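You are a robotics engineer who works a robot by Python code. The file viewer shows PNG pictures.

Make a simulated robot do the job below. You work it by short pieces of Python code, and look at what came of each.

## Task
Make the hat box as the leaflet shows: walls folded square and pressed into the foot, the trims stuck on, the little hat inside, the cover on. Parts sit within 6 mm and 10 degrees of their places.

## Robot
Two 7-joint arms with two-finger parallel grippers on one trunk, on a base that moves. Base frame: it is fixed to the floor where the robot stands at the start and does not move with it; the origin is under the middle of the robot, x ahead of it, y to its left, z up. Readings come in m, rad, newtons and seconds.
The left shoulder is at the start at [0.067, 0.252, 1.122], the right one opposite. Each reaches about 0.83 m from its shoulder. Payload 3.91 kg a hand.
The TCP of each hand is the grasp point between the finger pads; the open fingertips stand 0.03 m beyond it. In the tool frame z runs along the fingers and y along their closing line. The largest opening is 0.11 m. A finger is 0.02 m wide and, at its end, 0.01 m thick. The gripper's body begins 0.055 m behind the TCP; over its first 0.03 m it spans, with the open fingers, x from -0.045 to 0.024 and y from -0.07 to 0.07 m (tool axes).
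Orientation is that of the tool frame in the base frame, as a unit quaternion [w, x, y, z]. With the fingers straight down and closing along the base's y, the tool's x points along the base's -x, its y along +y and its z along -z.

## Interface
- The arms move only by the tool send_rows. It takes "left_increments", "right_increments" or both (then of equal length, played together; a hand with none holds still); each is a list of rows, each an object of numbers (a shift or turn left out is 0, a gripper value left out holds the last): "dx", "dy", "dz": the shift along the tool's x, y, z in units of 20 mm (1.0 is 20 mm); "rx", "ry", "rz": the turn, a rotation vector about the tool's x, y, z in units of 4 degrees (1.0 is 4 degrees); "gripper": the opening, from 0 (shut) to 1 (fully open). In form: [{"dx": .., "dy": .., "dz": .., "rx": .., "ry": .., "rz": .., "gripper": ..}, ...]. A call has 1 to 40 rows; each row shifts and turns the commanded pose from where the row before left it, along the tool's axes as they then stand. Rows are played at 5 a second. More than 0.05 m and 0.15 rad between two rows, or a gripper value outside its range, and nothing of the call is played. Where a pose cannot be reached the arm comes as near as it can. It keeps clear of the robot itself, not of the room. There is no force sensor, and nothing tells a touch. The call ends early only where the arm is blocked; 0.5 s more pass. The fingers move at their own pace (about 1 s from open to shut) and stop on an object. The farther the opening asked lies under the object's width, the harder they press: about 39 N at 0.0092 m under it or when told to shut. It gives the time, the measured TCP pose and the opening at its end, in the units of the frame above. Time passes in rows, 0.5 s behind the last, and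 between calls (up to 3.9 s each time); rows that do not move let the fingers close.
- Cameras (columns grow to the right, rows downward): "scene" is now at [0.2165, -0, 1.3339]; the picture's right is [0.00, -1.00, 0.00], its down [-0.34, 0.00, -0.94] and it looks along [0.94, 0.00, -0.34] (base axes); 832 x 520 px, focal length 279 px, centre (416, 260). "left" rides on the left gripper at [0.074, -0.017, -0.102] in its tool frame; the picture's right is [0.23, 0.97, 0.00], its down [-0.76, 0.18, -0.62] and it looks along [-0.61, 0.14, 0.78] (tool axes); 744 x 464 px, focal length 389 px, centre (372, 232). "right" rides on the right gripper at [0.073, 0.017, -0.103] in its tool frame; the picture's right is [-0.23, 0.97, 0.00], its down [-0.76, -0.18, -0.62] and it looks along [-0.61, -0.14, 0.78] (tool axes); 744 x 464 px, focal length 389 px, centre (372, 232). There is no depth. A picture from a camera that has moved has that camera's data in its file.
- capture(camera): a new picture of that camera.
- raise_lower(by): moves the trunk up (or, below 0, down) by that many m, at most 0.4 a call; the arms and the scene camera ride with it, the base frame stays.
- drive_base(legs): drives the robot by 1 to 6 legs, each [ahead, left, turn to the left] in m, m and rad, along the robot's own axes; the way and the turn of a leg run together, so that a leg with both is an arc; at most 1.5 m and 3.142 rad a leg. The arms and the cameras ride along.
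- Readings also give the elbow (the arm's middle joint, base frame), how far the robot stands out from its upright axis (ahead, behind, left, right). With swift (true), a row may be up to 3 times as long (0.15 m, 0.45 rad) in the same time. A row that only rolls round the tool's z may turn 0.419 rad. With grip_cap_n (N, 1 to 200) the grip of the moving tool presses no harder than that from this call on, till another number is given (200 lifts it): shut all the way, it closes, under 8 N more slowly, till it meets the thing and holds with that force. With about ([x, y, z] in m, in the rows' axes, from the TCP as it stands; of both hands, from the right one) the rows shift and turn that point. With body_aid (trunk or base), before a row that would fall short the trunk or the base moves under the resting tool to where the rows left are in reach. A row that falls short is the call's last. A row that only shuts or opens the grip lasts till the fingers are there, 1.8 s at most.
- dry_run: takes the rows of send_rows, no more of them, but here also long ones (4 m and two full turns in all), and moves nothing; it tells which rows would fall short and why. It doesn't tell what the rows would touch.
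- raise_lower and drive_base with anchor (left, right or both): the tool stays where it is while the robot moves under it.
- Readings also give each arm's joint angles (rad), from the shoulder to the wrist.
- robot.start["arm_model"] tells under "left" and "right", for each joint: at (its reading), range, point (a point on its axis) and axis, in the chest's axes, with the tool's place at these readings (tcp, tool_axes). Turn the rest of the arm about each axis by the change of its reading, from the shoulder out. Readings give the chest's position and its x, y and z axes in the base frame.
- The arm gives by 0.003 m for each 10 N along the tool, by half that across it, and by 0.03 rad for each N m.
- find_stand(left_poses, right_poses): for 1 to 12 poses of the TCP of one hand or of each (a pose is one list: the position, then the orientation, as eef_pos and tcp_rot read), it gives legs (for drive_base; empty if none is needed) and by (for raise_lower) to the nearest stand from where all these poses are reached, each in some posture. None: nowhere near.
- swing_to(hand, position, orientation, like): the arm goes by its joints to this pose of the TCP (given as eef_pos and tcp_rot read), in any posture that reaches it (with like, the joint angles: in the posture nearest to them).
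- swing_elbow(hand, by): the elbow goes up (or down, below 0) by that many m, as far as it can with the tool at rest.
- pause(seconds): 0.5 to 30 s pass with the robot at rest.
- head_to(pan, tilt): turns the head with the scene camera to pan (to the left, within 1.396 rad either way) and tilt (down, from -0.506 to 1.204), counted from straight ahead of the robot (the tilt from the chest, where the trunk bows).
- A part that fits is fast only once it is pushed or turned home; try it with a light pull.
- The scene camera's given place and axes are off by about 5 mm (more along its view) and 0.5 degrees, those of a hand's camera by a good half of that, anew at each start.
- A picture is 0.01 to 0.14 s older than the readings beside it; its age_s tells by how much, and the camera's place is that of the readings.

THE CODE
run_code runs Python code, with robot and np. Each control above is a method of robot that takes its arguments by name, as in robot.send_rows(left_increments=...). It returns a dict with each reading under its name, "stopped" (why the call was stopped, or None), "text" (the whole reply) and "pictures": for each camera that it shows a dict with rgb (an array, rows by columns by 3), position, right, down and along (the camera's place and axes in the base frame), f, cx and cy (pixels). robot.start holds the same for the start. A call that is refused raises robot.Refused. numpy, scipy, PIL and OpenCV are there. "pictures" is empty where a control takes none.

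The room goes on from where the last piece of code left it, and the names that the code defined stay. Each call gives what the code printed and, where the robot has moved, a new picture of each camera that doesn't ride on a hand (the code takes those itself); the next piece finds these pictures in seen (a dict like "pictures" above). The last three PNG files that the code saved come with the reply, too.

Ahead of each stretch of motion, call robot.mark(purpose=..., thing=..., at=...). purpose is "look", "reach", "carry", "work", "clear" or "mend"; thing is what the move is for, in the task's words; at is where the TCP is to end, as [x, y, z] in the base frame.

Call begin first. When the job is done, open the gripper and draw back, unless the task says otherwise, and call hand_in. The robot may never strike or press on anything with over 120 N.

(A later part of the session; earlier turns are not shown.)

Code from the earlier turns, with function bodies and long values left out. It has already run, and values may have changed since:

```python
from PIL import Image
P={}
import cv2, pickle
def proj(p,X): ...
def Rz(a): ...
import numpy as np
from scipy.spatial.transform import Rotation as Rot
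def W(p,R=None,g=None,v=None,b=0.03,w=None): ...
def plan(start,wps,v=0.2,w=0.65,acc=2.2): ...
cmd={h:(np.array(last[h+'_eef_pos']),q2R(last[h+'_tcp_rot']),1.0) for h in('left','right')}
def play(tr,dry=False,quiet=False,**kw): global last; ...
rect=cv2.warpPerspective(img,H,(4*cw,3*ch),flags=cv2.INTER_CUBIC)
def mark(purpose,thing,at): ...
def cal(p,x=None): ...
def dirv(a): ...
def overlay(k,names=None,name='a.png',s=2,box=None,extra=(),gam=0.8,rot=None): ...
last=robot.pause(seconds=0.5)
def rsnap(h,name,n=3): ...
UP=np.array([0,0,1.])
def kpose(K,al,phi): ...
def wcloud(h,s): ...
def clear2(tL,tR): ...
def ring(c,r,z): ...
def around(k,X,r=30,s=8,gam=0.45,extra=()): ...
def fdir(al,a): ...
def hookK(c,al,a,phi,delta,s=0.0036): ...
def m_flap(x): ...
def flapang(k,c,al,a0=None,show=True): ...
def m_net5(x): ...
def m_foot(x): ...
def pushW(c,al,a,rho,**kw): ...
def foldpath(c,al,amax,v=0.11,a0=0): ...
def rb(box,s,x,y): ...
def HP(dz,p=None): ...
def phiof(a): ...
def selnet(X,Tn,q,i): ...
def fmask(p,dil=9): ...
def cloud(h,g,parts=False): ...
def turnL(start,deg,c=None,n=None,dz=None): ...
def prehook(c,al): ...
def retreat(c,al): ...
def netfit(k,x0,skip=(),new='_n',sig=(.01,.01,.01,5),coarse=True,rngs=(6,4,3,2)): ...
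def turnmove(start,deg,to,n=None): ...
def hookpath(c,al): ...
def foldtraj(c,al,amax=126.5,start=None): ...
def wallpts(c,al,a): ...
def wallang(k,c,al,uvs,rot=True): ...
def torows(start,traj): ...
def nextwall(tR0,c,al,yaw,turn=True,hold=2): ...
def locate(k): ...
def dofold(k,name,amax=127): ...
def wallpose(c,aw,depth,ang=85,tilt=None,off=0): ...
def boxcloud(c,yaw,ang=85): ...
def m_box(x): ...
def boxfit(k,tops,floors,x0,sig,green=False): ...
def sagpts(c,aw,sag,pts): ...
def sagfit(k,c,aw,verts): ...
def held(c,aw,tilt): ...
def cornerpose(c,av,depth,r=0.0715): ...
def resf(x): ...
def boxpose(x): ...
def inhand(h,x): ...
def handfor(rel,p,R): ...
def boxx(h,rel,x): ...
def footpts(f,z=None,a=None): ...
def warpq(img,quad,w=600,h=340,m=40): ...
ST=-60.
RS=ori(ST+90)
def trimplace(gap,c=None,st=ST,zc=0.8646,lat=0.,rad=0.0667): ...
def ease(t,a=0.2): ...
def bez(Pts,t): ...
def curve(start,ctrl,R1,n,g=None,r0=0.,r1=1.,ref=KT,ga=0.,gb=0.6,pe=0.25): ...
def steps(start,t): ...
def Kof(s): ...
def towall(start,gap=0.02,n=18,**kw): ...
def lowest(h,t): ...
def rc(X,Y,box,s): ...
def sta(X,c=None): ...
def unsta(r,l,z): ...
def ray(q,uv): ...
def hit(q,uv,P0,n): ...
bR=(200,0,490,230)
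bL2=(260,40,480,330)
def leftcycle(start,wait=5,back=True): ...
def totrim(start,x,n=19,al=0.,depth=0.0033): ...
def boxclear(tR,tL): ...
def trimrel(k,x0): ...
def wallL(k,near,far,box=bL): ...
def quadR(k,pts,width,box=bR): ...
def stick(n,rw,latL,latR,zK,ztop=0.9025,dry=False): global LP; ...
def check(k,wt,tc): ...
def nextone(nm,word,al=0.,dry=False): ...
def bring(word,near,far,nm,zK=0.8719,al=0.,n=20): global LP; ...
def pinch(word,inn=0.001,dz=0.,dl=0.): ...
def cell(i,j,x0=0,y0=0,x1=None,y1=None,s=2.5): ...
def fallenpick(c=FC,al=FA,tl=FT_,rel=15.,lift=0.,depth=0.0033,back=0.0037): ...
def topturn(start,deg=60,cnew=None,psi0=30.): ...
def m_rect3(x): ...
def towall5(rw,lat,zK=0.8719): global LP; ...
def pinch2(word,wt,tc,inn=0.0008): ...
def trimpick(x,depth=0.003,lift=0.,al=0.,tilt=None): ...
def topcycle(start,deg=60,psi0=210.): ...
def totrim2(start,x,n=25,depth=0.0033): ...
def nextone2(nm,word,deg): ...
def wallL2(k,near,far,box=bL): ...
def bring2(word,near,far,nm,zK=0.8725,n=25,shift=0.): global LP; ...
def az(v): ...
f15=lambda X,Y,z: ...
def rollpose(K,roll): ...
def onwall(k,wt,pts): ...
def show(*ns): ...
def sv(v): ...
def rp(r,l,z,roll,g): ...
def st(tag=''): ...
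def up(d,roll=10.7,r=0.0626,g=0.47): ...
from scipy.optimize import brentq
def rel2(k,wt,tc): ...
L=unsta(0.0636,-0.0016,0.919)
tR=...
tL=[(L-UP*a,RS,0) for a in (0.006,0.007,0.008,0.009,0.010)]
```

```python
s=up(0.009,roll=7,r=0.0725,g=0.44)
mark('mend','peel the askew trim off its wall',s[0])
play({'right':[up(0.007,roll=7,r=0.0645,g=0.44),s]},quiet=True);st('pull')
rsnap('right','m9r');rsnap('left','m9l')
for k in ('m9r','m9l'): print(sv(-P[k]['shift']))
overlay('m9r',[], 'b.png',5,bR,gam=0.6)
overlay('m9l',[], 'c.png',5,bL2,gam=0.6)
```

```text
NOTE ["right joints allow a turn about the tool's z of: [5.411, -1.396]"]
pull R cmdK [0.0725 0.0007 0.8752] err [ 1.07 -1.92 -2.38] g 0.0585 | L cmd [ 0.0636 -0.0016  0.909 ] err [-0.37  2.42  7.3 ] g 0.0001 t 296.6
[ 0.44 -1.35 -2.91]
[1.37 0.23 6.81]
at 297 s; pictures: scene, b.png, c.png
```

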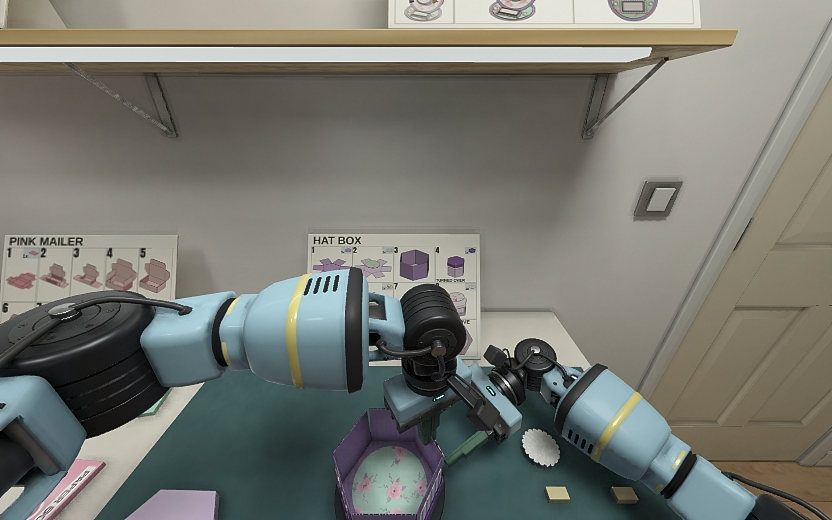

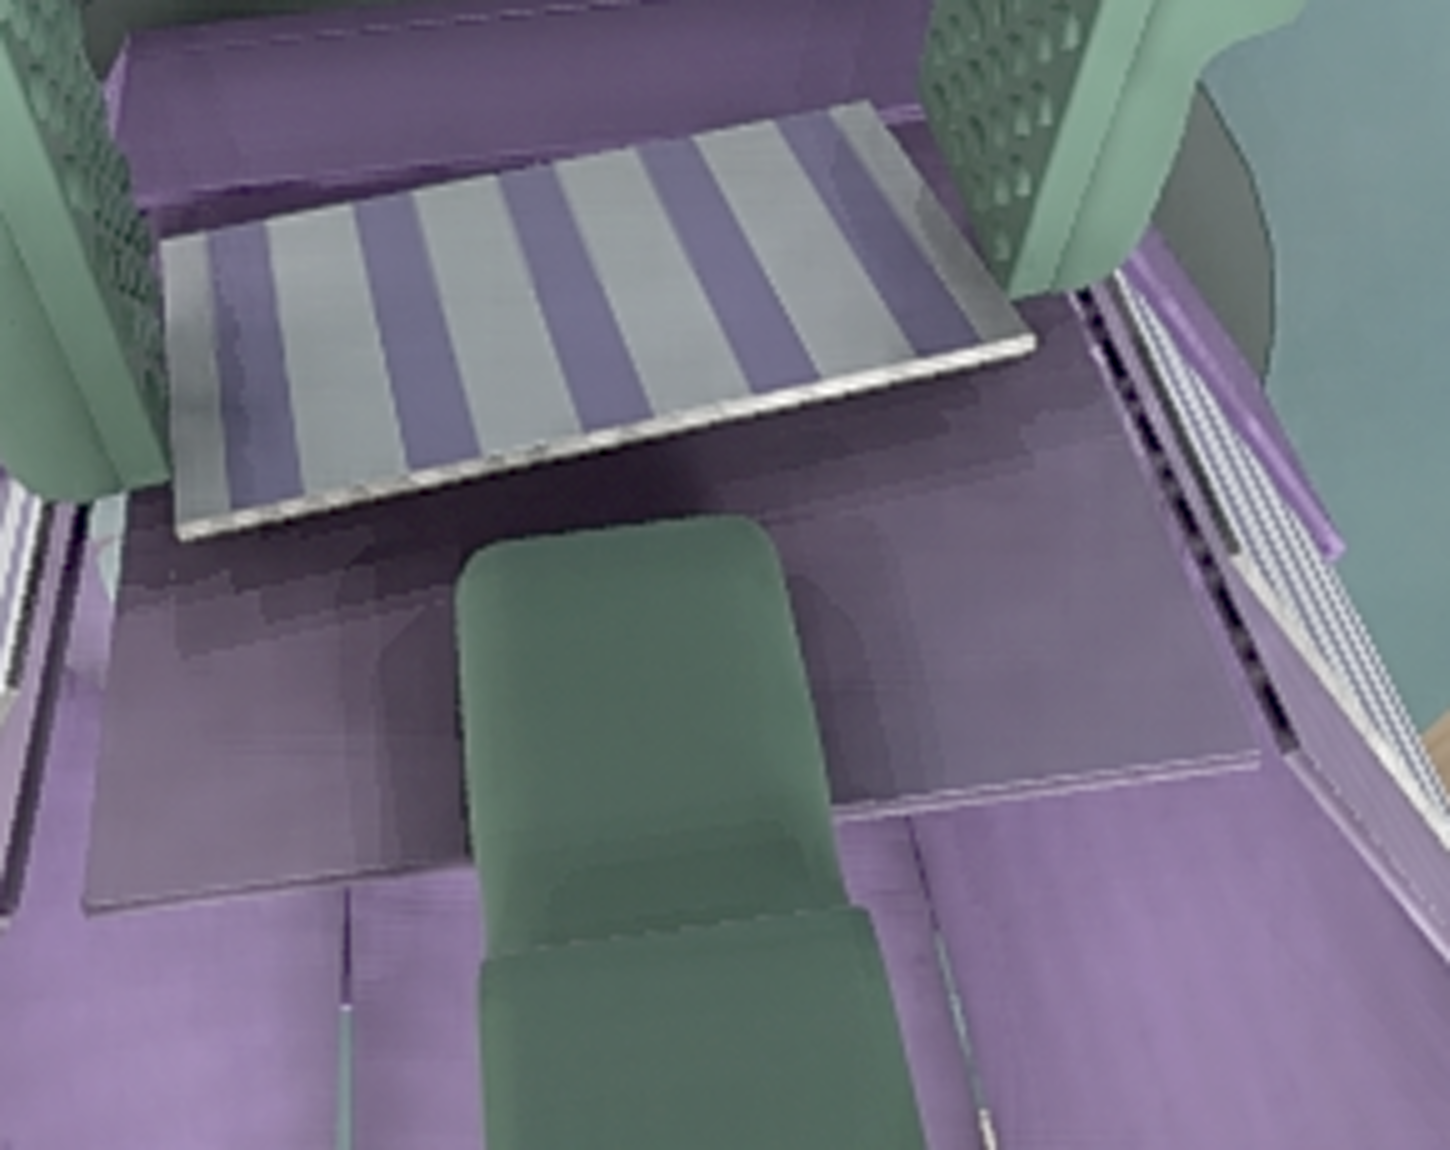

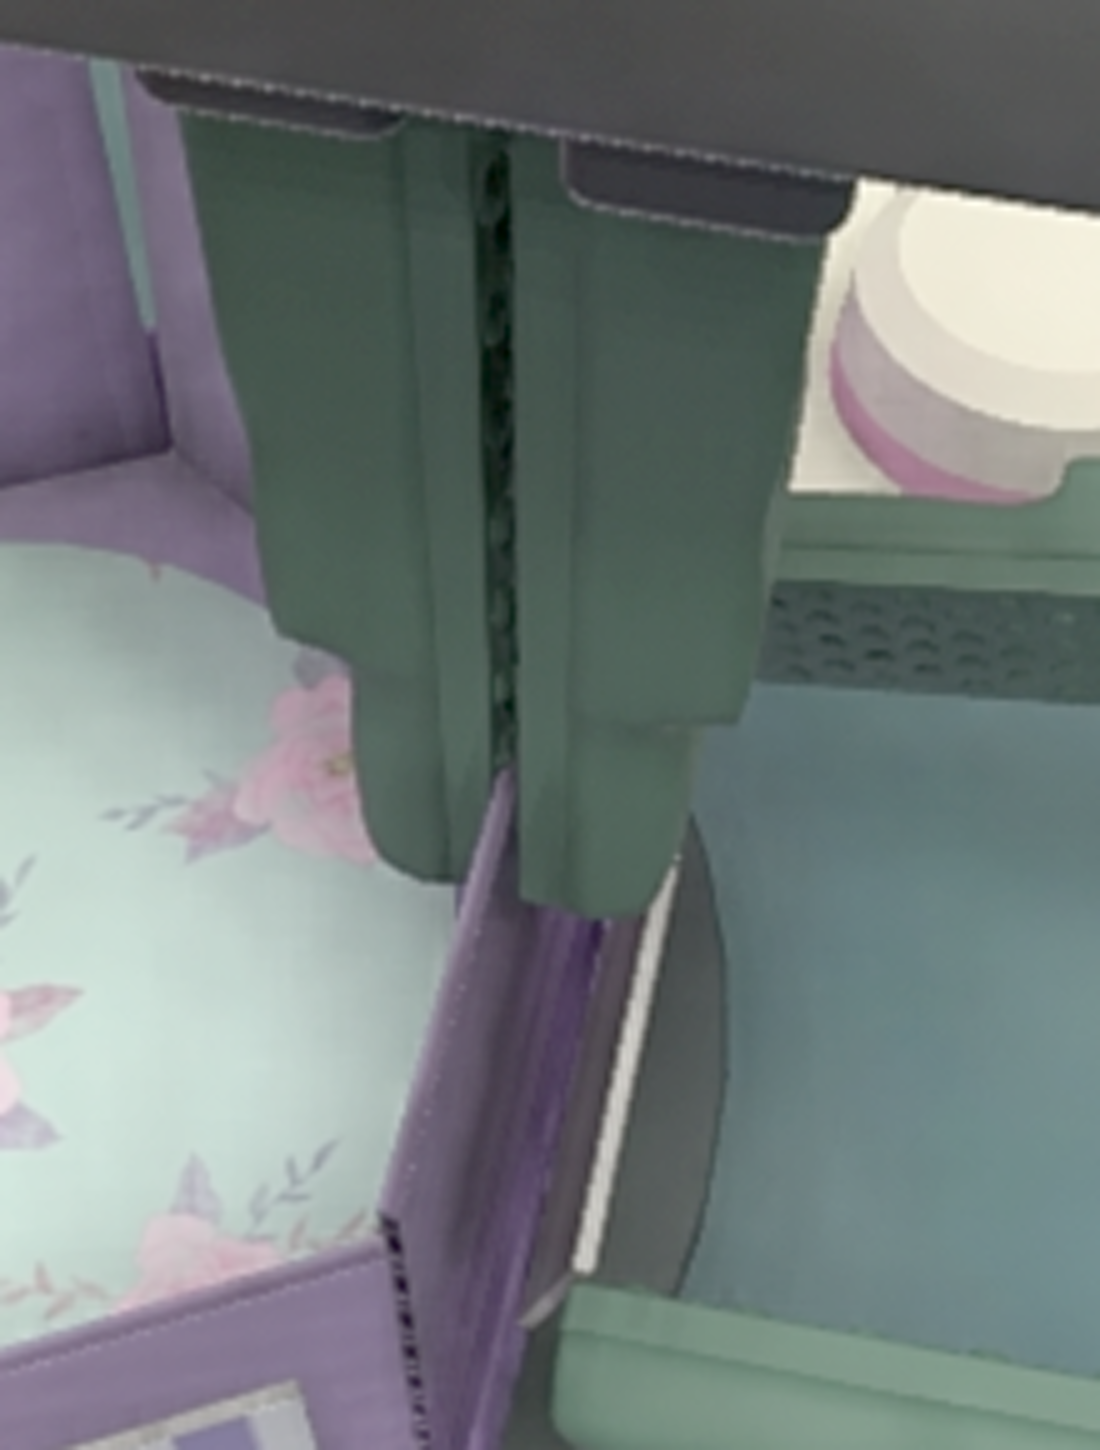

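```python
from scipy.optimize import least_squares
def fitquad(k,pts,w,h,x0,box=bR):
    """pts: top-, top+, bottom-, bottom+ ; x: r,l,z,roll,tilt,yaw"""
    q=cal(P[k]);uv=np.array([rc(*X,box,5) for X in pts])
    def mod(x):
        R=Rot.from_rotvec(dirv(ST)*np.radians(x[3])).as_matrix()@Rot.from_rotvec(dirv(ST+90)*np.radians(x[4])).as_matrix()@Rz(x[5]) if False else Rot.from_rotvec(dirv(ST)*np.radians(x[3])).as_matrix()@Rot.from_rotvec(dirv(ST+90)*np.radians(x[4])).as_matrix()@Rot.from_rotvec(UP*np.radians(x[5])).as_matrix()
        c=unsta(*x[:3]);return np.array([c+R@(dirv(ST+90)*a*w/2+UP*b*h/2) for a,b in((-1,1),(1,1),(-1,-1),(1,-1))])
    r=least_squares(lambda x:np.r_[(proj(q,mod(x))-uv).ravel(),x[5]/3],x0,x_scale=[.001,.001,.001,1,1,1]);return r.x,np.round(r.fun,2),mod(r.x)
xt,res,C=fitquad('m9r',[(1034,335),(176,526),(868,101),(160,241)],0.0602,0.034,[0.074,0.002,0.864,10,0,0])
print(np.round(xt,4),res);print(np.round([sta(c) for c in C],4))
wr=quadR('m9r',[(1259,753),(86,906)],0.0733)
x7,res,C7=fitquad('m7r',[(1077,426),(184,628),(914,128),(161,262)],0.0602,0.034,[0.065,0.002,0.864,10,0,0]);print(np.round(x7,4),res)
print(quadR('m7r',[(1355,868),(30,960)],0.0733),sta(Kof(P['m7r']['cmd'])),sta(Kof(cmd['right'])))
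```

```text
[ 0.0716  0.0018  0.8636  7.4908  8.77   -0.3353] [-0.08 -0.05  0.07  0.03  0.13  0.07 -0.11 -0.05 -0.11]
[[ 0.074  -0.0302  0.8764]
 [ 0.0743  0.0295  0.8842]
 [ 0.0688 -0.0258  0.843 ]
 [ 0.0691  0.0339  0.8508]]
right: [[0.0631, -0.0375, 0.9032], [0.0631, 0.0358, 0.903]]
[ 0.063   0.0032  0.8609 10.1809  1.637  -0.4063] [-0.81 -0.88  0.38  0.69  1.18  0.9  -0.64 -0.69 -0.14]
right: [[0.0619, -0.0374, 0.9028], [0.0619, 0.0359, 0.9029]]
[ 0.0619 -0.0007  0.9029] [0.0626 0.0027 0.8649] [0.0725 0.0007 0.8752]
at 297 s; pictures: none, as the robot has not moved
```

```python
Rt=Rot.from_rotvec(dirv(ST)*np.radians(xt[3])).as_matrix()@Rot.from_rotvec(dirv(ST+90)*np.radians(xt[4])).as_matrix()
ph,Rh,_=cmd['right'];ct=unsta(*xt[:3])
Rrel=Rh.T@Rt;crel=Rh.T@(ct-ph)
def holdtrim(r,l,z,tilt,roll=0,g=0.44):
    Rn=Rot.from_rotvec(dirv(ST)*np.radians(roll)).as_matrix()@Rot.from_rotvec(dirv(ST+90)*np.radians(tilt)).as_matrix();R=Rn@Rrel.T
    return (unsta(r,l,z)-R@crel,R,g)
for tilt in (8.8,6,4,2,0):
    s=holdtrim(0.0642,-0.0009,0.8673,tilt)
    print(tilt,np.round(sta(Kof(s)),4),[clear2([(unsta(0.0636,-0.0016,z),RS,0)],[s]) for z in (0.919,0.923,0.885)])
print(clear2([cmd['left']],[cmd['right']]))
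```

```text
8.8 [ 0.0652 -0.0005  0.879 ] [array([15]), array([17]), array([13])]
6 [ 0.0646 -0.0005  0.879 ] [array([15]), array([17]), array([13])]
4 [ 0.0642 -0.0005  0.879 ] [array([14]), array([14]), array([13])]
2 [ 0.0638 -0.0005  0.879 ] [array([9]), array([9]), array([13])]
0 [ 0.0634 -0.0005  0.879 ] [array([5]), array([4]), array([10])]
[14]
at 297 s; pictures: none, as the robot has not moved
```

```python
s0=cmd['right'];s1=holdtrim(0.0700,-0.0009,0.8673,3.5,roll=-0.15);s2=holdtrim(0.0675,-0.0009,0.8673,3.5,roll=-0.15)
tR=plan(s0,[W(s1[0],s1[1],0.44,b=0.002),W(s2[0],s2[1],0.44,v=0.02)],0.03,0.25)
L=unsta(0.0636,-0.0016,0.919);tL=[(L-UP*a,RS,0) for a in (0.009,0.007,0.005,0.004)]
print(len(tR),clear2(tL,tR))
mark('mend','set the last trim straight on its wall',holdtrim(0.0635,-0.0009,0.8673,3.5)[0])
play({'left':tL,'right':tR},quiet=True);st('near')
play({'right':[(s2[0],s2[1],0.5)]},grip_cap_n=9,quiet=True);st('9N')
rsnap('right','n1r');rsnap('left','n1l')
for k in ('n1r','n1l'): print(sv(-P[k]['shift']))
overlay('n1r',[], 'b.png',5,bR,gam=0.6)
overlay('n1l',[], 'c.png',5,bL2,gam=0.6)
```

```text
6 [14 14 15 14 14 14]
NOTE ["left joints allow a turn about the tool's z of: [1.745, -4.189]", "right joints allow a turn about the tool's z of: [5.236, -1.571]"]
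near R cmdK [ 0.0674 -0.0004  0.879 ] err [ 0.32 -0.75 -3.14] g 0.0585 | L cmd [ 0.0636 -0.0016  0.915 ] err [-0.06  1.2   0.5 ] g 0.0001 t 298.2
NOTE ["right joints allow a turn about the tool's z of: [5.236, -1.571]"]
9N R cmdK [ 0.0674 -0.0004  0.879 ] err [ 0.17 -0.91 -2.75] g 0.0592 | L cmd [ 0.0636 -0.0016  0.915 ] err [0.08 1.2  0.5 ] g 0.0001 t 298.8
[ 0.59 -0.48 -3.7 ]
[1.62 0.84 2.92]
at 299 s; pictures: scene, b.png, c.png
```

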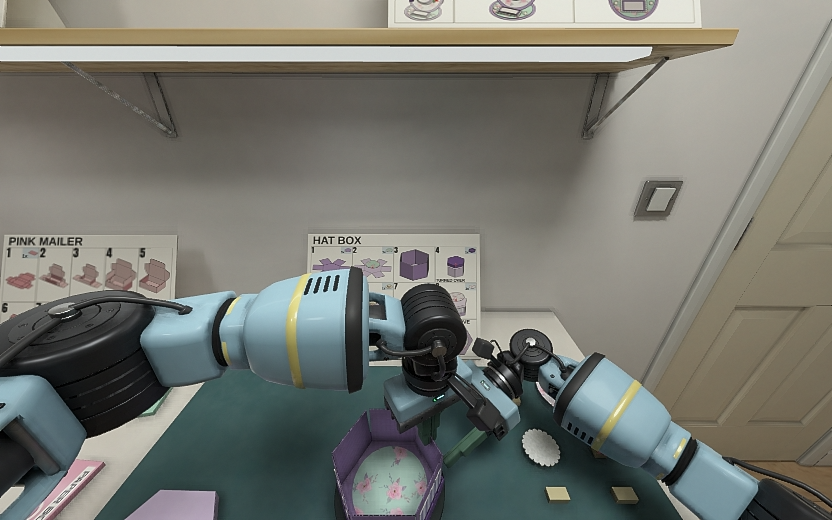

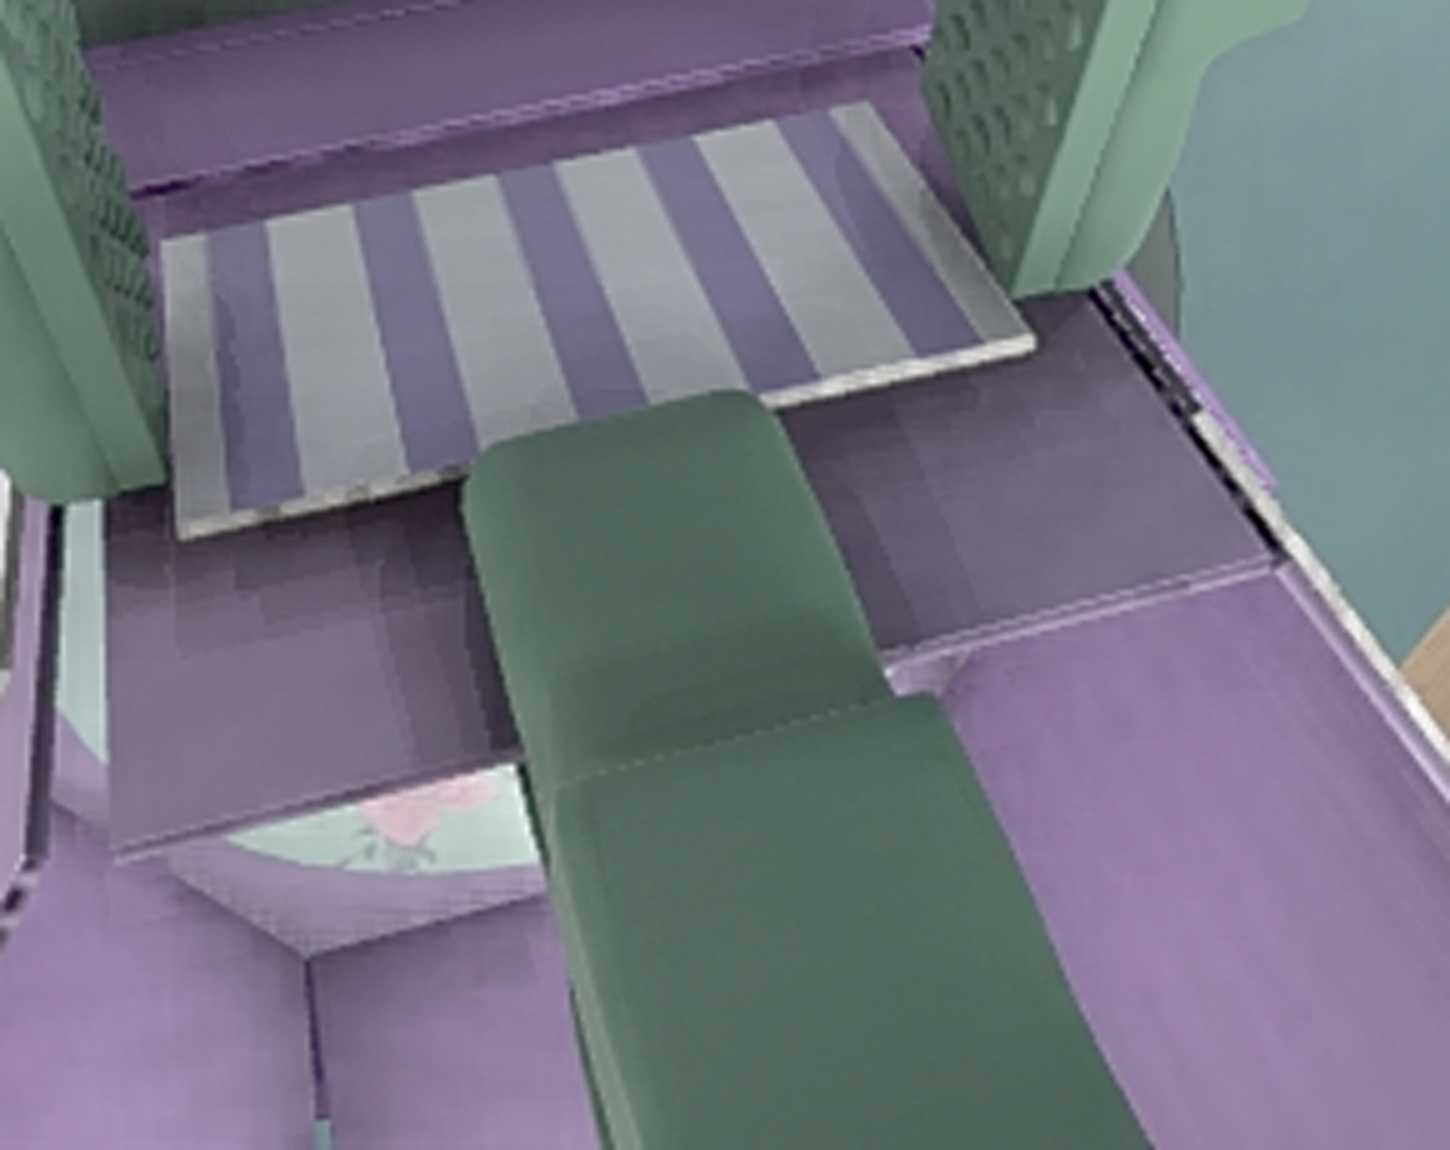

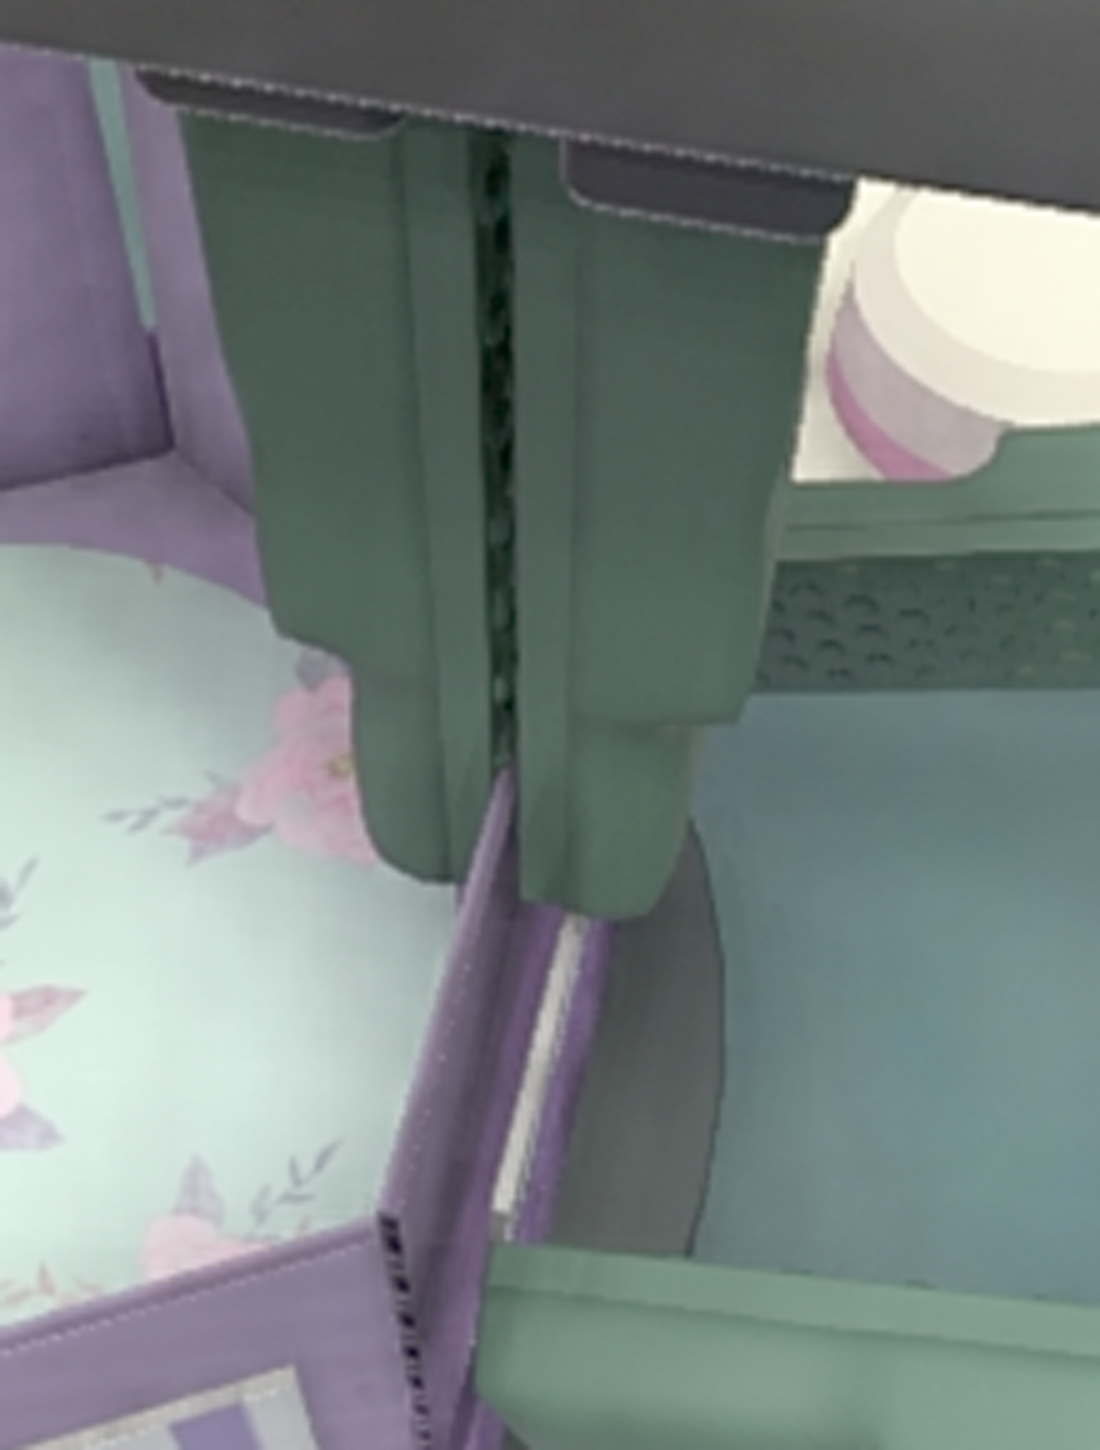

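```python
x1,res,C=fitquad('n1r',[(1034,335),(176,526),(868,101),(160,241)],0.0602,0.034,[0.068,0.0,0.867,0,3,0])
wr=quadR('n1r',[(1272,560),(113,852)],0.0733);print(np.round(x1,4),'below top',wr[2]-x1[2],'lat',x1[1]-wr[1])
dz=(wr[2]-x1[2])-0.0360;dl=wr[1]-x1[1]
if abs(dz)<0.003 and abs(dl)<0.003:
    tR=[holdtrim(r,-0.0009+dl,0.8673+dz,3.5,roll=-0.15,g=0.5) for r in (0.0662,0.0648,0.0636,0.0625,0.0616,0.0616)]
    play({'right':tR},quiet=True);st('touch')
    rsnap('right','n2r');rsnap('left','n2l')
    for k in ('n2r','n2l'): print(sv(-P[k]['shift']))
    overlay('n2r',[], 'b.png',5,bR,gam=0.6)
    overlay('n2l',[], 'c.png',5,bL2,gam=0.6)
```

```text
right: [[0.0638, -0.0384, 0.904], [0.0638, 0.0349, 0.9038]]
[ 0.0675 -0.0008  0.8674 -0.0708  3.6168 -0.5019] below top 0.03652409365175824 lat 0.000979250684760825
NOTE ["right joints allow a turn about the tool's z of: [5.236, -1.571]"]
touch R cmdK [ 0.0615 -0.0014  0.8795] err [ 3.91 -1.14 -1.92] g 0.0592 | L cmd [ 0.0636 -0.0016  0.915 ] err [-0.27  1.14  0.5 ] g 0.0 t 300.1
[ 3.22 -1.18 -3.34]
[1.25 0.84 2.93]
at 300 s; pictures: scene, b.png, c.png
```

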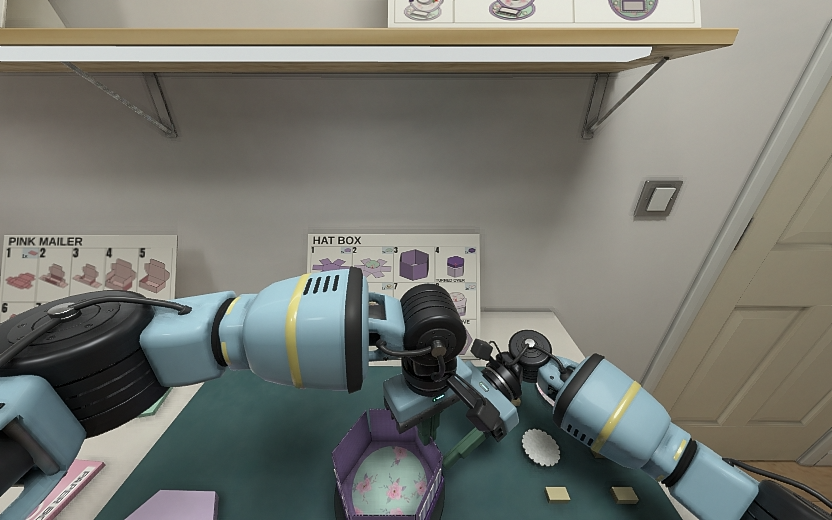

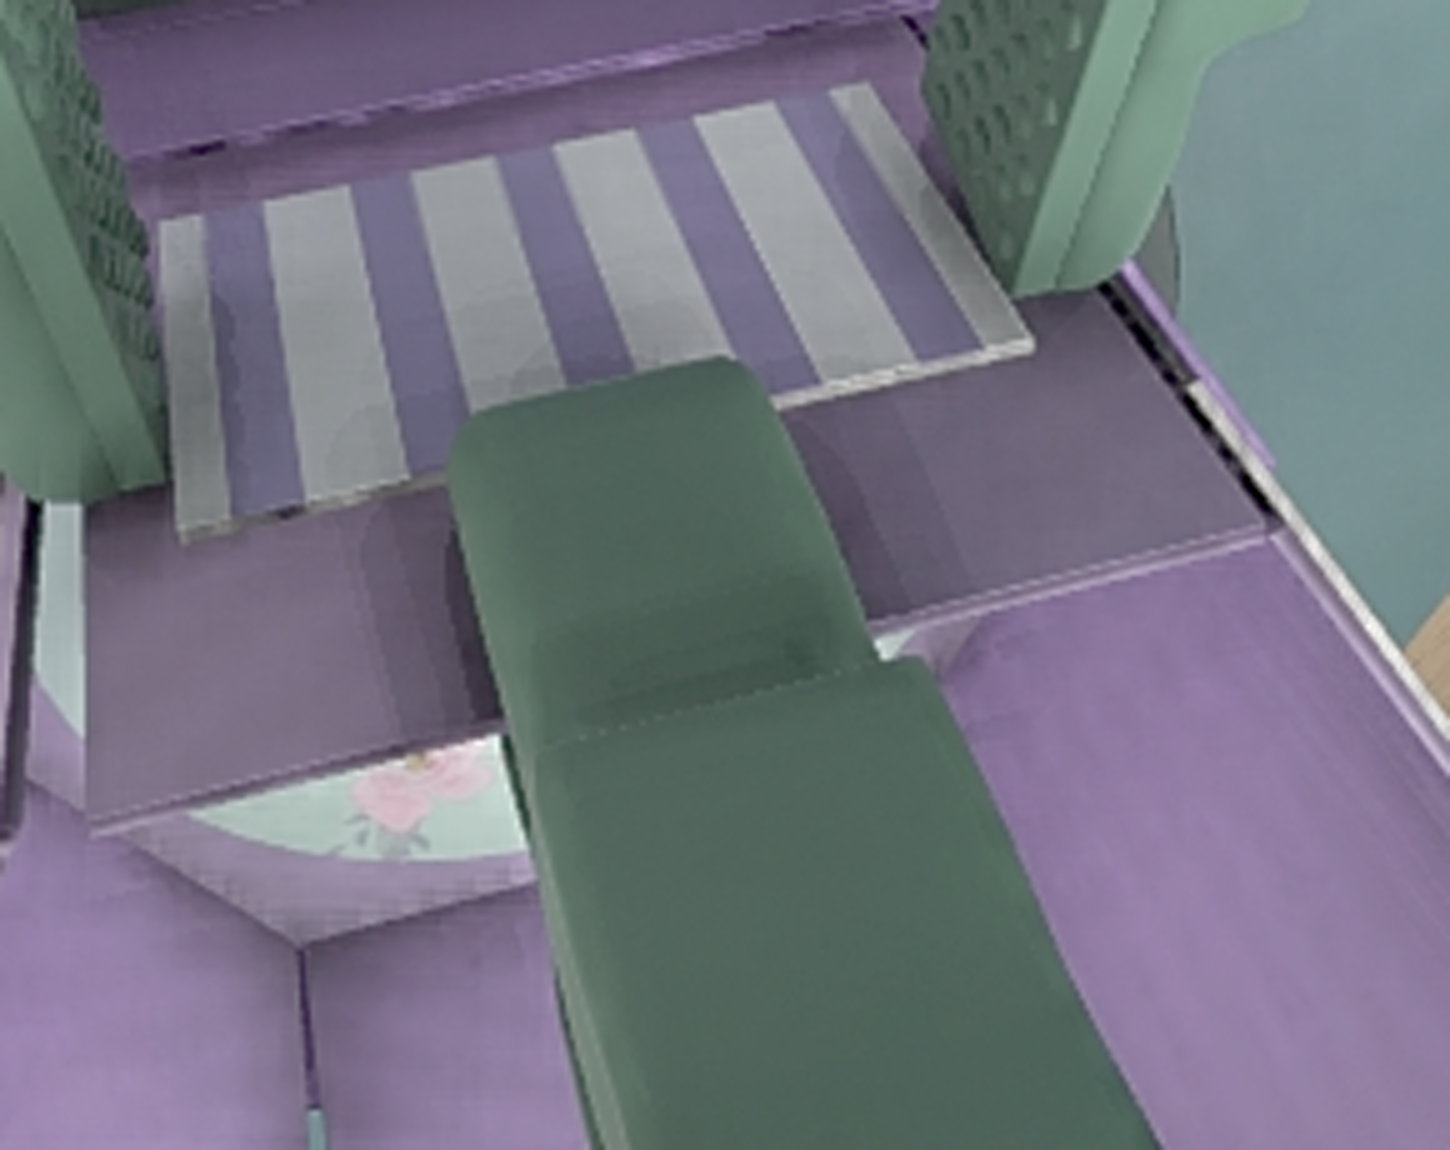

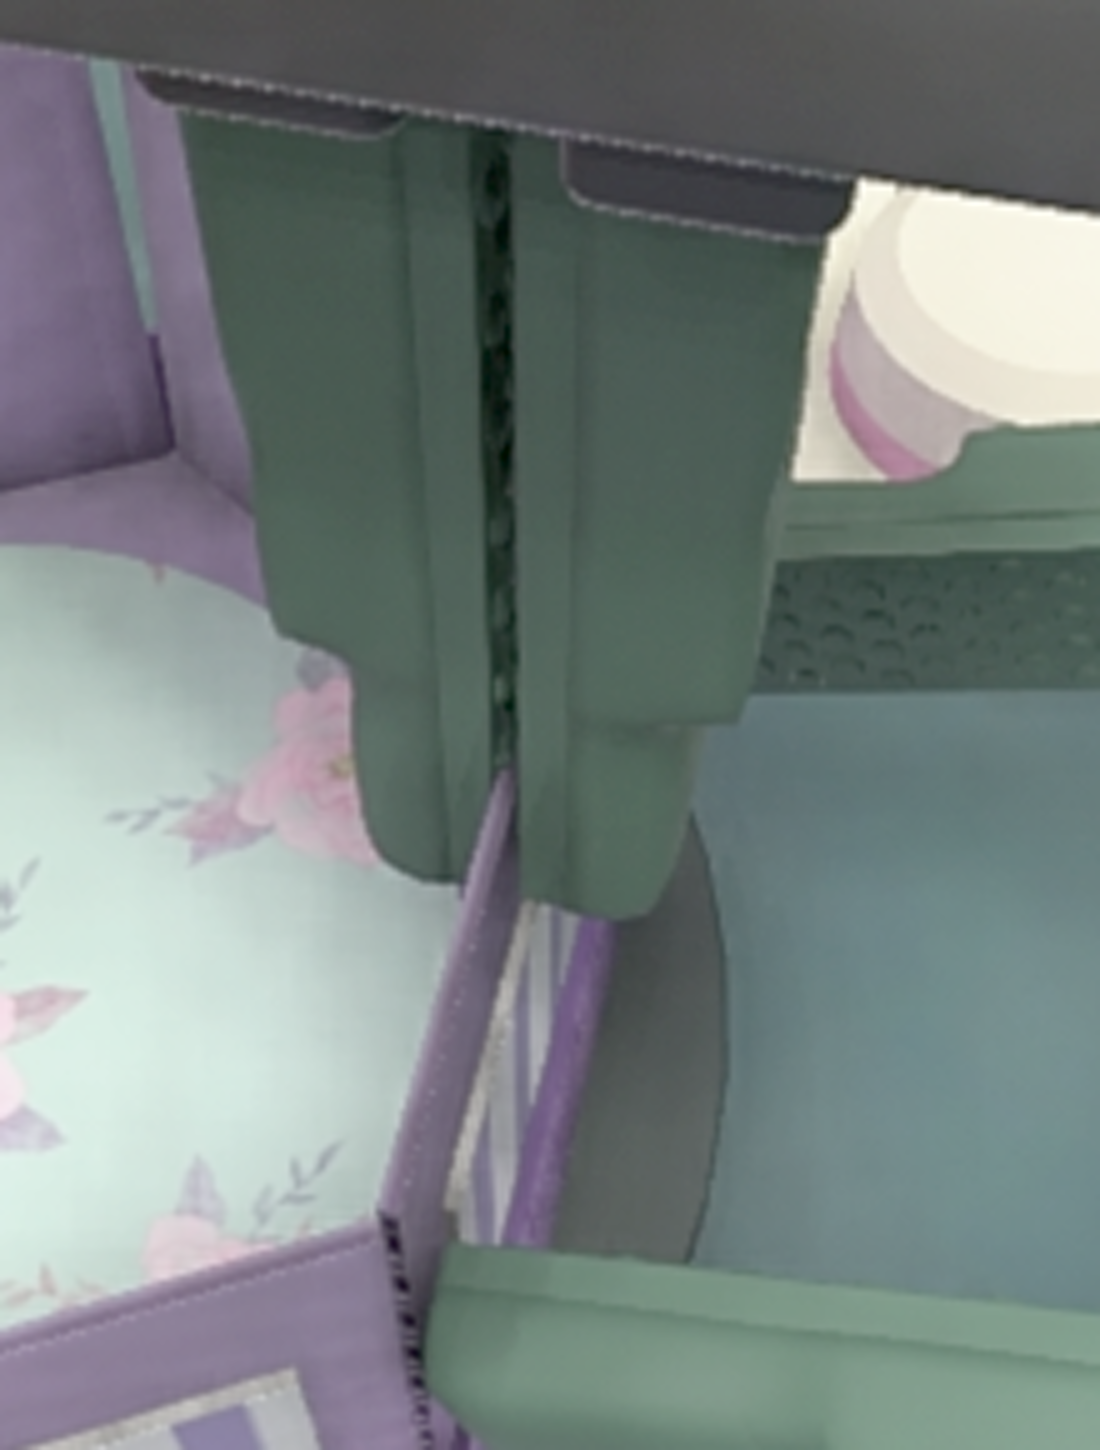

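```python
tR=[holdtrim(r,-0.0009+dl,0.8673+dz+d,3.5,roll=-0.15,g=0.5) for r,d in ((0.0628,0),(0.0638,0),(0.0638,-0.0012),(0.0638,-0.0026))]
play({'right':tR},grip_cap_n=4,quiet=True);st('test')
rsnap('right','n3r');print(sv(-P['n3r']['shift']))
overlay('n3r',[], 'b.png',5,bR,gam=0.6)
x2,res,C=fitquad('n2r',[(1033,339),(177,531),(866,83),(158,222)],0.0602,0.034,[0.064,0.0,0.867,0,0,0])
wr=quadR('n2r',[(1270,527),(87,824)],0.0733);print(np.round(x2,4),'below top',wr[2]-x2[2],'lat',x2[1]-wr[1])
```

```text
NOTE ["right joints allow a turn about the tool's z of: [5.236, -1.571]"]
test R cmdK [ 0.0637 -0.0014  0.8769] err [ 1.67 -0.27 -2.61] g 0.0596 | L cmd [ 0.0636 -0.0016  0.915 ] err [-0.27  1.28  0.4 ] g 0.0001 t 301.2
[ 0.26 -0.24 -2.7 ]
right: [[0.0614, -0.0386, 0.9048], [0.0614, 0.0347, 0.9047]]
[ 0.0621 -0.0018  0.8675 -0.2006 -0.4459 -0.4151] below top 0.037258108152984915 lat 0.00020651897556712615
at 301 s; pictures: scene, b.png
```

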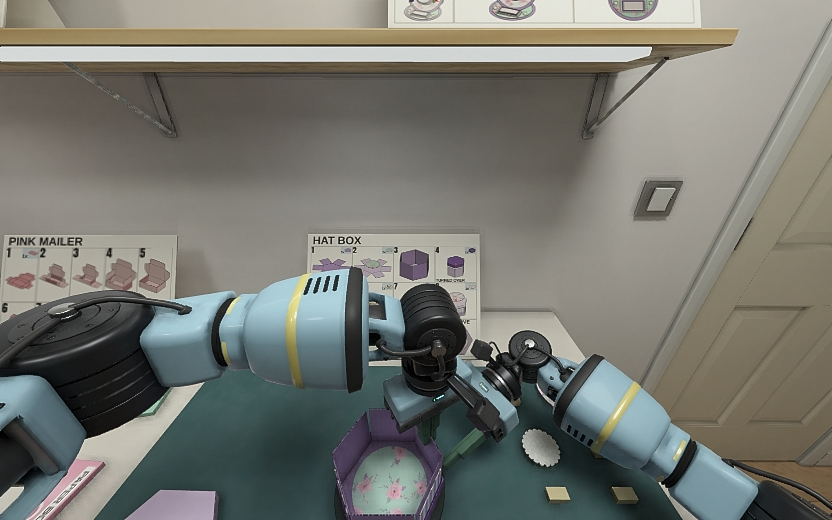

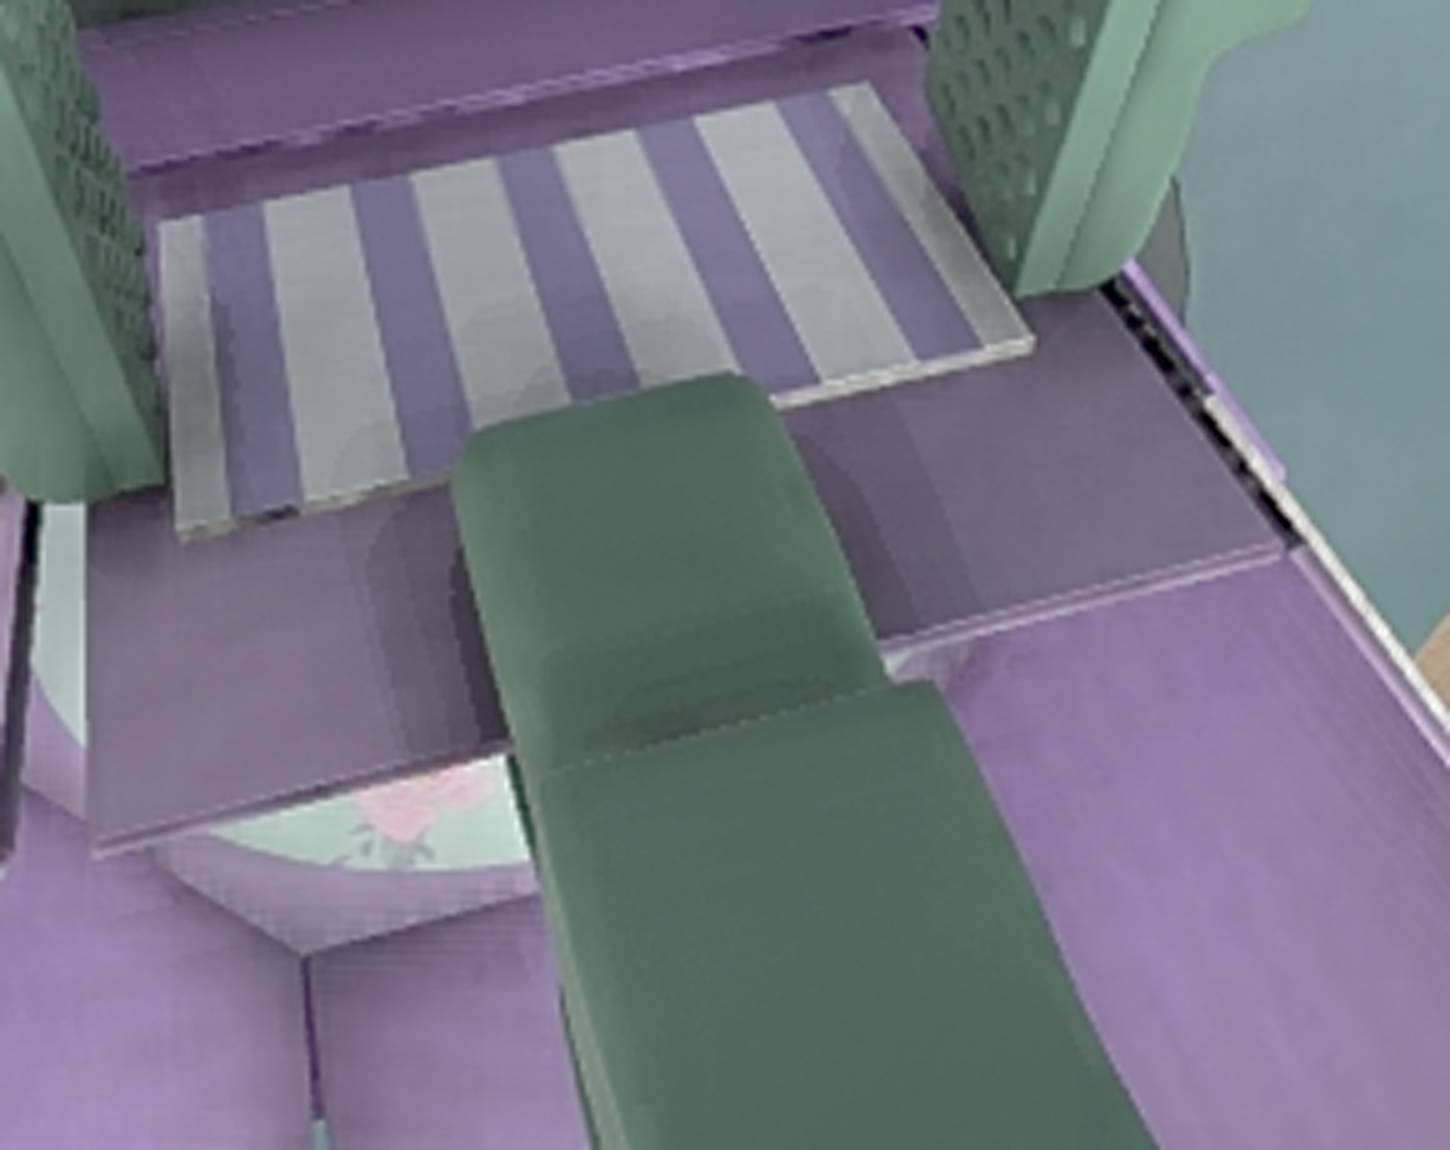

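```python
ims=[]
for k in ('l_t6','l_qfourth','l_qfifth','l_qsixth','l_qlast'):
    overlay(k,[],name='t.png',s=4,box=(330,90,440,330),gam=0.6);ims.append(np.array(Image.open('t.png')))
    print(k,P[k]['grip'],np.round(sta(P[k]['cmd'][0]),4))
Image.fromarray(np.concatenate(ims,1)).save('a.png')
import os;os.remove('t.png')
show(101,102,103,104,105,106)
```

```text
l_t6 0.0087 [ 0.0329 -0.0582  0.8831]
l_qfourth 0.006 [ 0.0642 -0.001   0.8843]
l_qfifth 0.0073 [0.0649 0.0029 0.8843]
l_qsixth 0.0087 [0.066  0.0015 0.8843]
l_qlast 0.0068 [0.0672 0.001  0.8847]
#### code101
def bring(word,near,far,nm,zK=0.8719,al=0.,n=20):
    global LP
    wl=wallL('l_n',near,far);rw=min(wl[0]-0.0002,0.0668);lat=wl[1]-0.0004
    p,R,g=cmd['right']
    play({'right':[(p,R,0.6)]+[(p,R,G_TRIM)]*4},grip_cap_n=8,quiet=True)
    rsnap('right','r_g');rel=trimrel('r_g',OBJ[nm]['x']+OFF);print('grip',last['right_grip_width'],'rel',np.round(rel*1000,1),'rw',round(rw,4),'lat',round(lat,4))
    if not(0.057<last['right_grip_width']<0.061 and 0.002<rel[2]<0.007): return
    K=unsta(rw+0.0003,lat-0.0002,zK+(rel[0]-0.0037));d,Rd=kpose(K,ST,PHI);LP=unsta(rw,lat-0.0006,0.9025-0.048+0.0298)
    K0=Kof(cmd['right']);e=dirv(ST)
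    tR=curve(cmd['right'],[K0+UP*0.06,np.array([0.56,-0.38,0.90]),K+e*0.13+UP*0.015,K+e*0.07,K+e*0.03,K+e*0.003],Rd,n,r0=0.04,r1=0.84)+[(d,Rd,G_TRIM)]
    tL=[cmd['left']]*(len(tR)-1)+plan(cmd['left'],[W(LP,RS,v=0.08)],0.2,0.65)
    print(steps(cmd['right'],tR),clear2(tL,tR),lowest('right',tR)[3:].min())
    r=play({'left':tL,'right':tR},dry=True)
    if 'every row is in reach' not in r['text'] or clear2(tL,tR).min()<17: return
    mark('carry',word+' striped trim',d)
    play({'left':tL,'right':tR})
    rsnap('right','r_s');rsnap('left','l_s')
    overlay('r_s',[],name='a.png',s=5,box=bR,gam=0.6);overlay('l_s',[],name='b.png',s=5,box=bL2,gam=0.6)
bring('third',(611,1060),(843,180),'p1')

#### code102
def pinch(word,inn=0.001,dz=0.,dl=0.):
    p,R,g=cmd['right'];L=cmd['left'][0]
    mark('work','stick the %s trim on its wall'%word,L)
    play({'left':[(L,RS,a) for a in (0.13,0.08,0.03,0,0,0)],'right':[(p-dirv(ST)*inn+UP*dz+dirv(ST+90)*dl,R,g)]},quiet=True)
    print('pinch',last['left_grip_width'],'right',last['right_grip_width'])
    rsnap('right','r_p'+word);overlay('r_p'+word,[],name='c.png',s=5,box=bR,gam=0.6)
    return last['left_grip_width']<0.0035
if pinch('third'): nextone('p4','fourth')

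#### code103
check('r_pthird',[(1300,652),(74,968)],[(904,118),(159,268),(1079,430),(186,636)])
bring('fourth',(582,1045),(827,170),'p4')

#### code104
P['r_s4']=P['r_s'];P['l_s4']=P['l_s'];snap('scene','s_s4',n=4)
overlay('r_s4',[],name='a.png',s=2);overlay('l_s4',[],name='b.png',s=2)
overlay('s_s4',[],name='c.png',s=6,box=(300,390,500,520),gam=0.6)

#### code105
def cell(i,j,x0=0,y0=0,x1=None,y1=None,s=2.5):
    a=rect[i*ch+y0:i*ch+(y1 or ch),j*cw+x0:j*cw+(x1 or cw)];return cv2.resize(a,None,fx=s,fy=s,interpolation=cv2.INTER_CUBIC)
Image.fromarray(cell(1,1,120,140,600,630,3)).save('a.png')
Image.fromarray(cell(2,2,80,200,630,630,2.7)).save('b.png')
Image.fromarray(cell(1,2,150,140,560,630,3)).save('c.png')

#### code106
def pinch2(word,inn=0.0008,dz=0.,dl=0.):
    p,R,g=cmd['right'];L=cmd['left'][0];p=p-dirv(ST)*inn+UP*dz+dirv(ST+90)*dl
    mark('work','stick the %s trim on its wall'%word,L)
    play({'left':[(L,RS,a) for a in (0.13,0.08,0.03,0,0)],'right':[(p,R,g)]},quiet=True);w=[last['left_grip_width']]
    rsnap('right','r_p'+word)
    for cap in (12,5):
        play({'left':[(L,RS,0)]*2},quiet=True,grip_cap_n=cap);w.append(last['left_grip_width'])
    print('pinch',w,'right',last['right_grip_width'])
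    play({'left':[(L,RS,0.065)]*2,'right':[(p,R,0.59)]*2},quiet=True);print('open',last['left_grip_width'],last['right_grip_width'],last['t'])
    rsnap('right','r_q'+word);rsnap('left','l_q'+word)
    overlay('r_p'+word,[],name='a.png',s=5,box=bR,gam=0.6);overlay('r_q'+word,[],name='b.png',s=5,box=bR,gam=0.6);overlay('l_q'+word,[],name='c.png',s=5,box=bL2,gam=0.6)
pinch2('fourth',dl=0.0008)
at 301 s; pictures: none, as the robot has not moved
```

```python
Image.fromarray(np.concatenate(ims,1)).save('d.png')
overlay('l_s4',[],name='e.png',s=2)
```

```text
at 301 s; pictures: e.png
```

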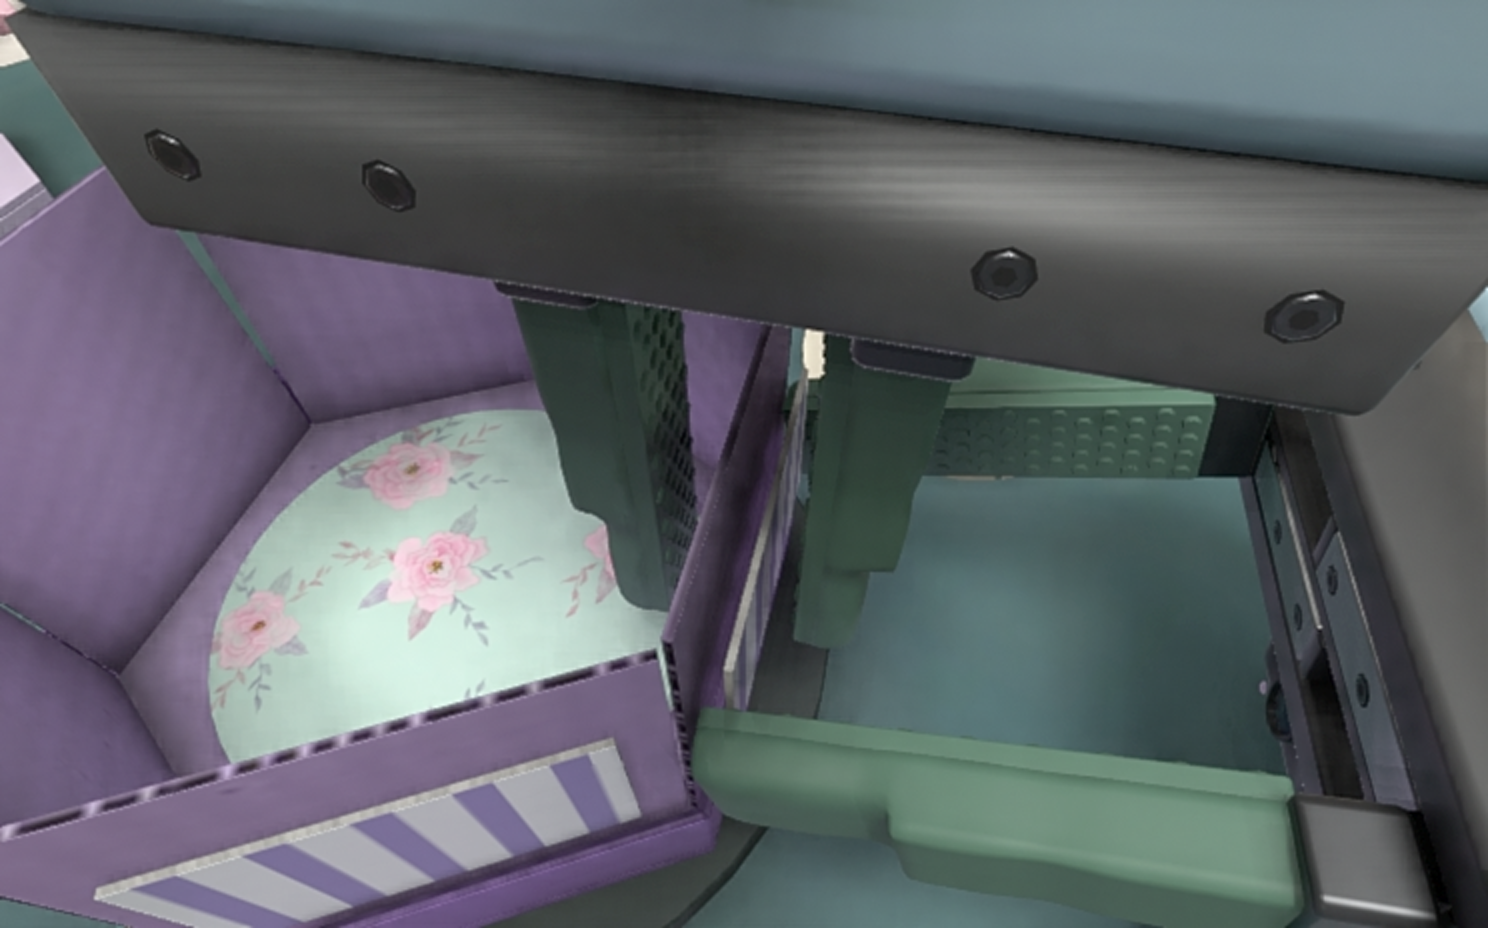

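```python
Image.fromarray(np.concatenate(ims,1)).resize((1540,672),Image.LANCZOS).save('a.png')
```

```text
at 301 s; pictures: a.png
```

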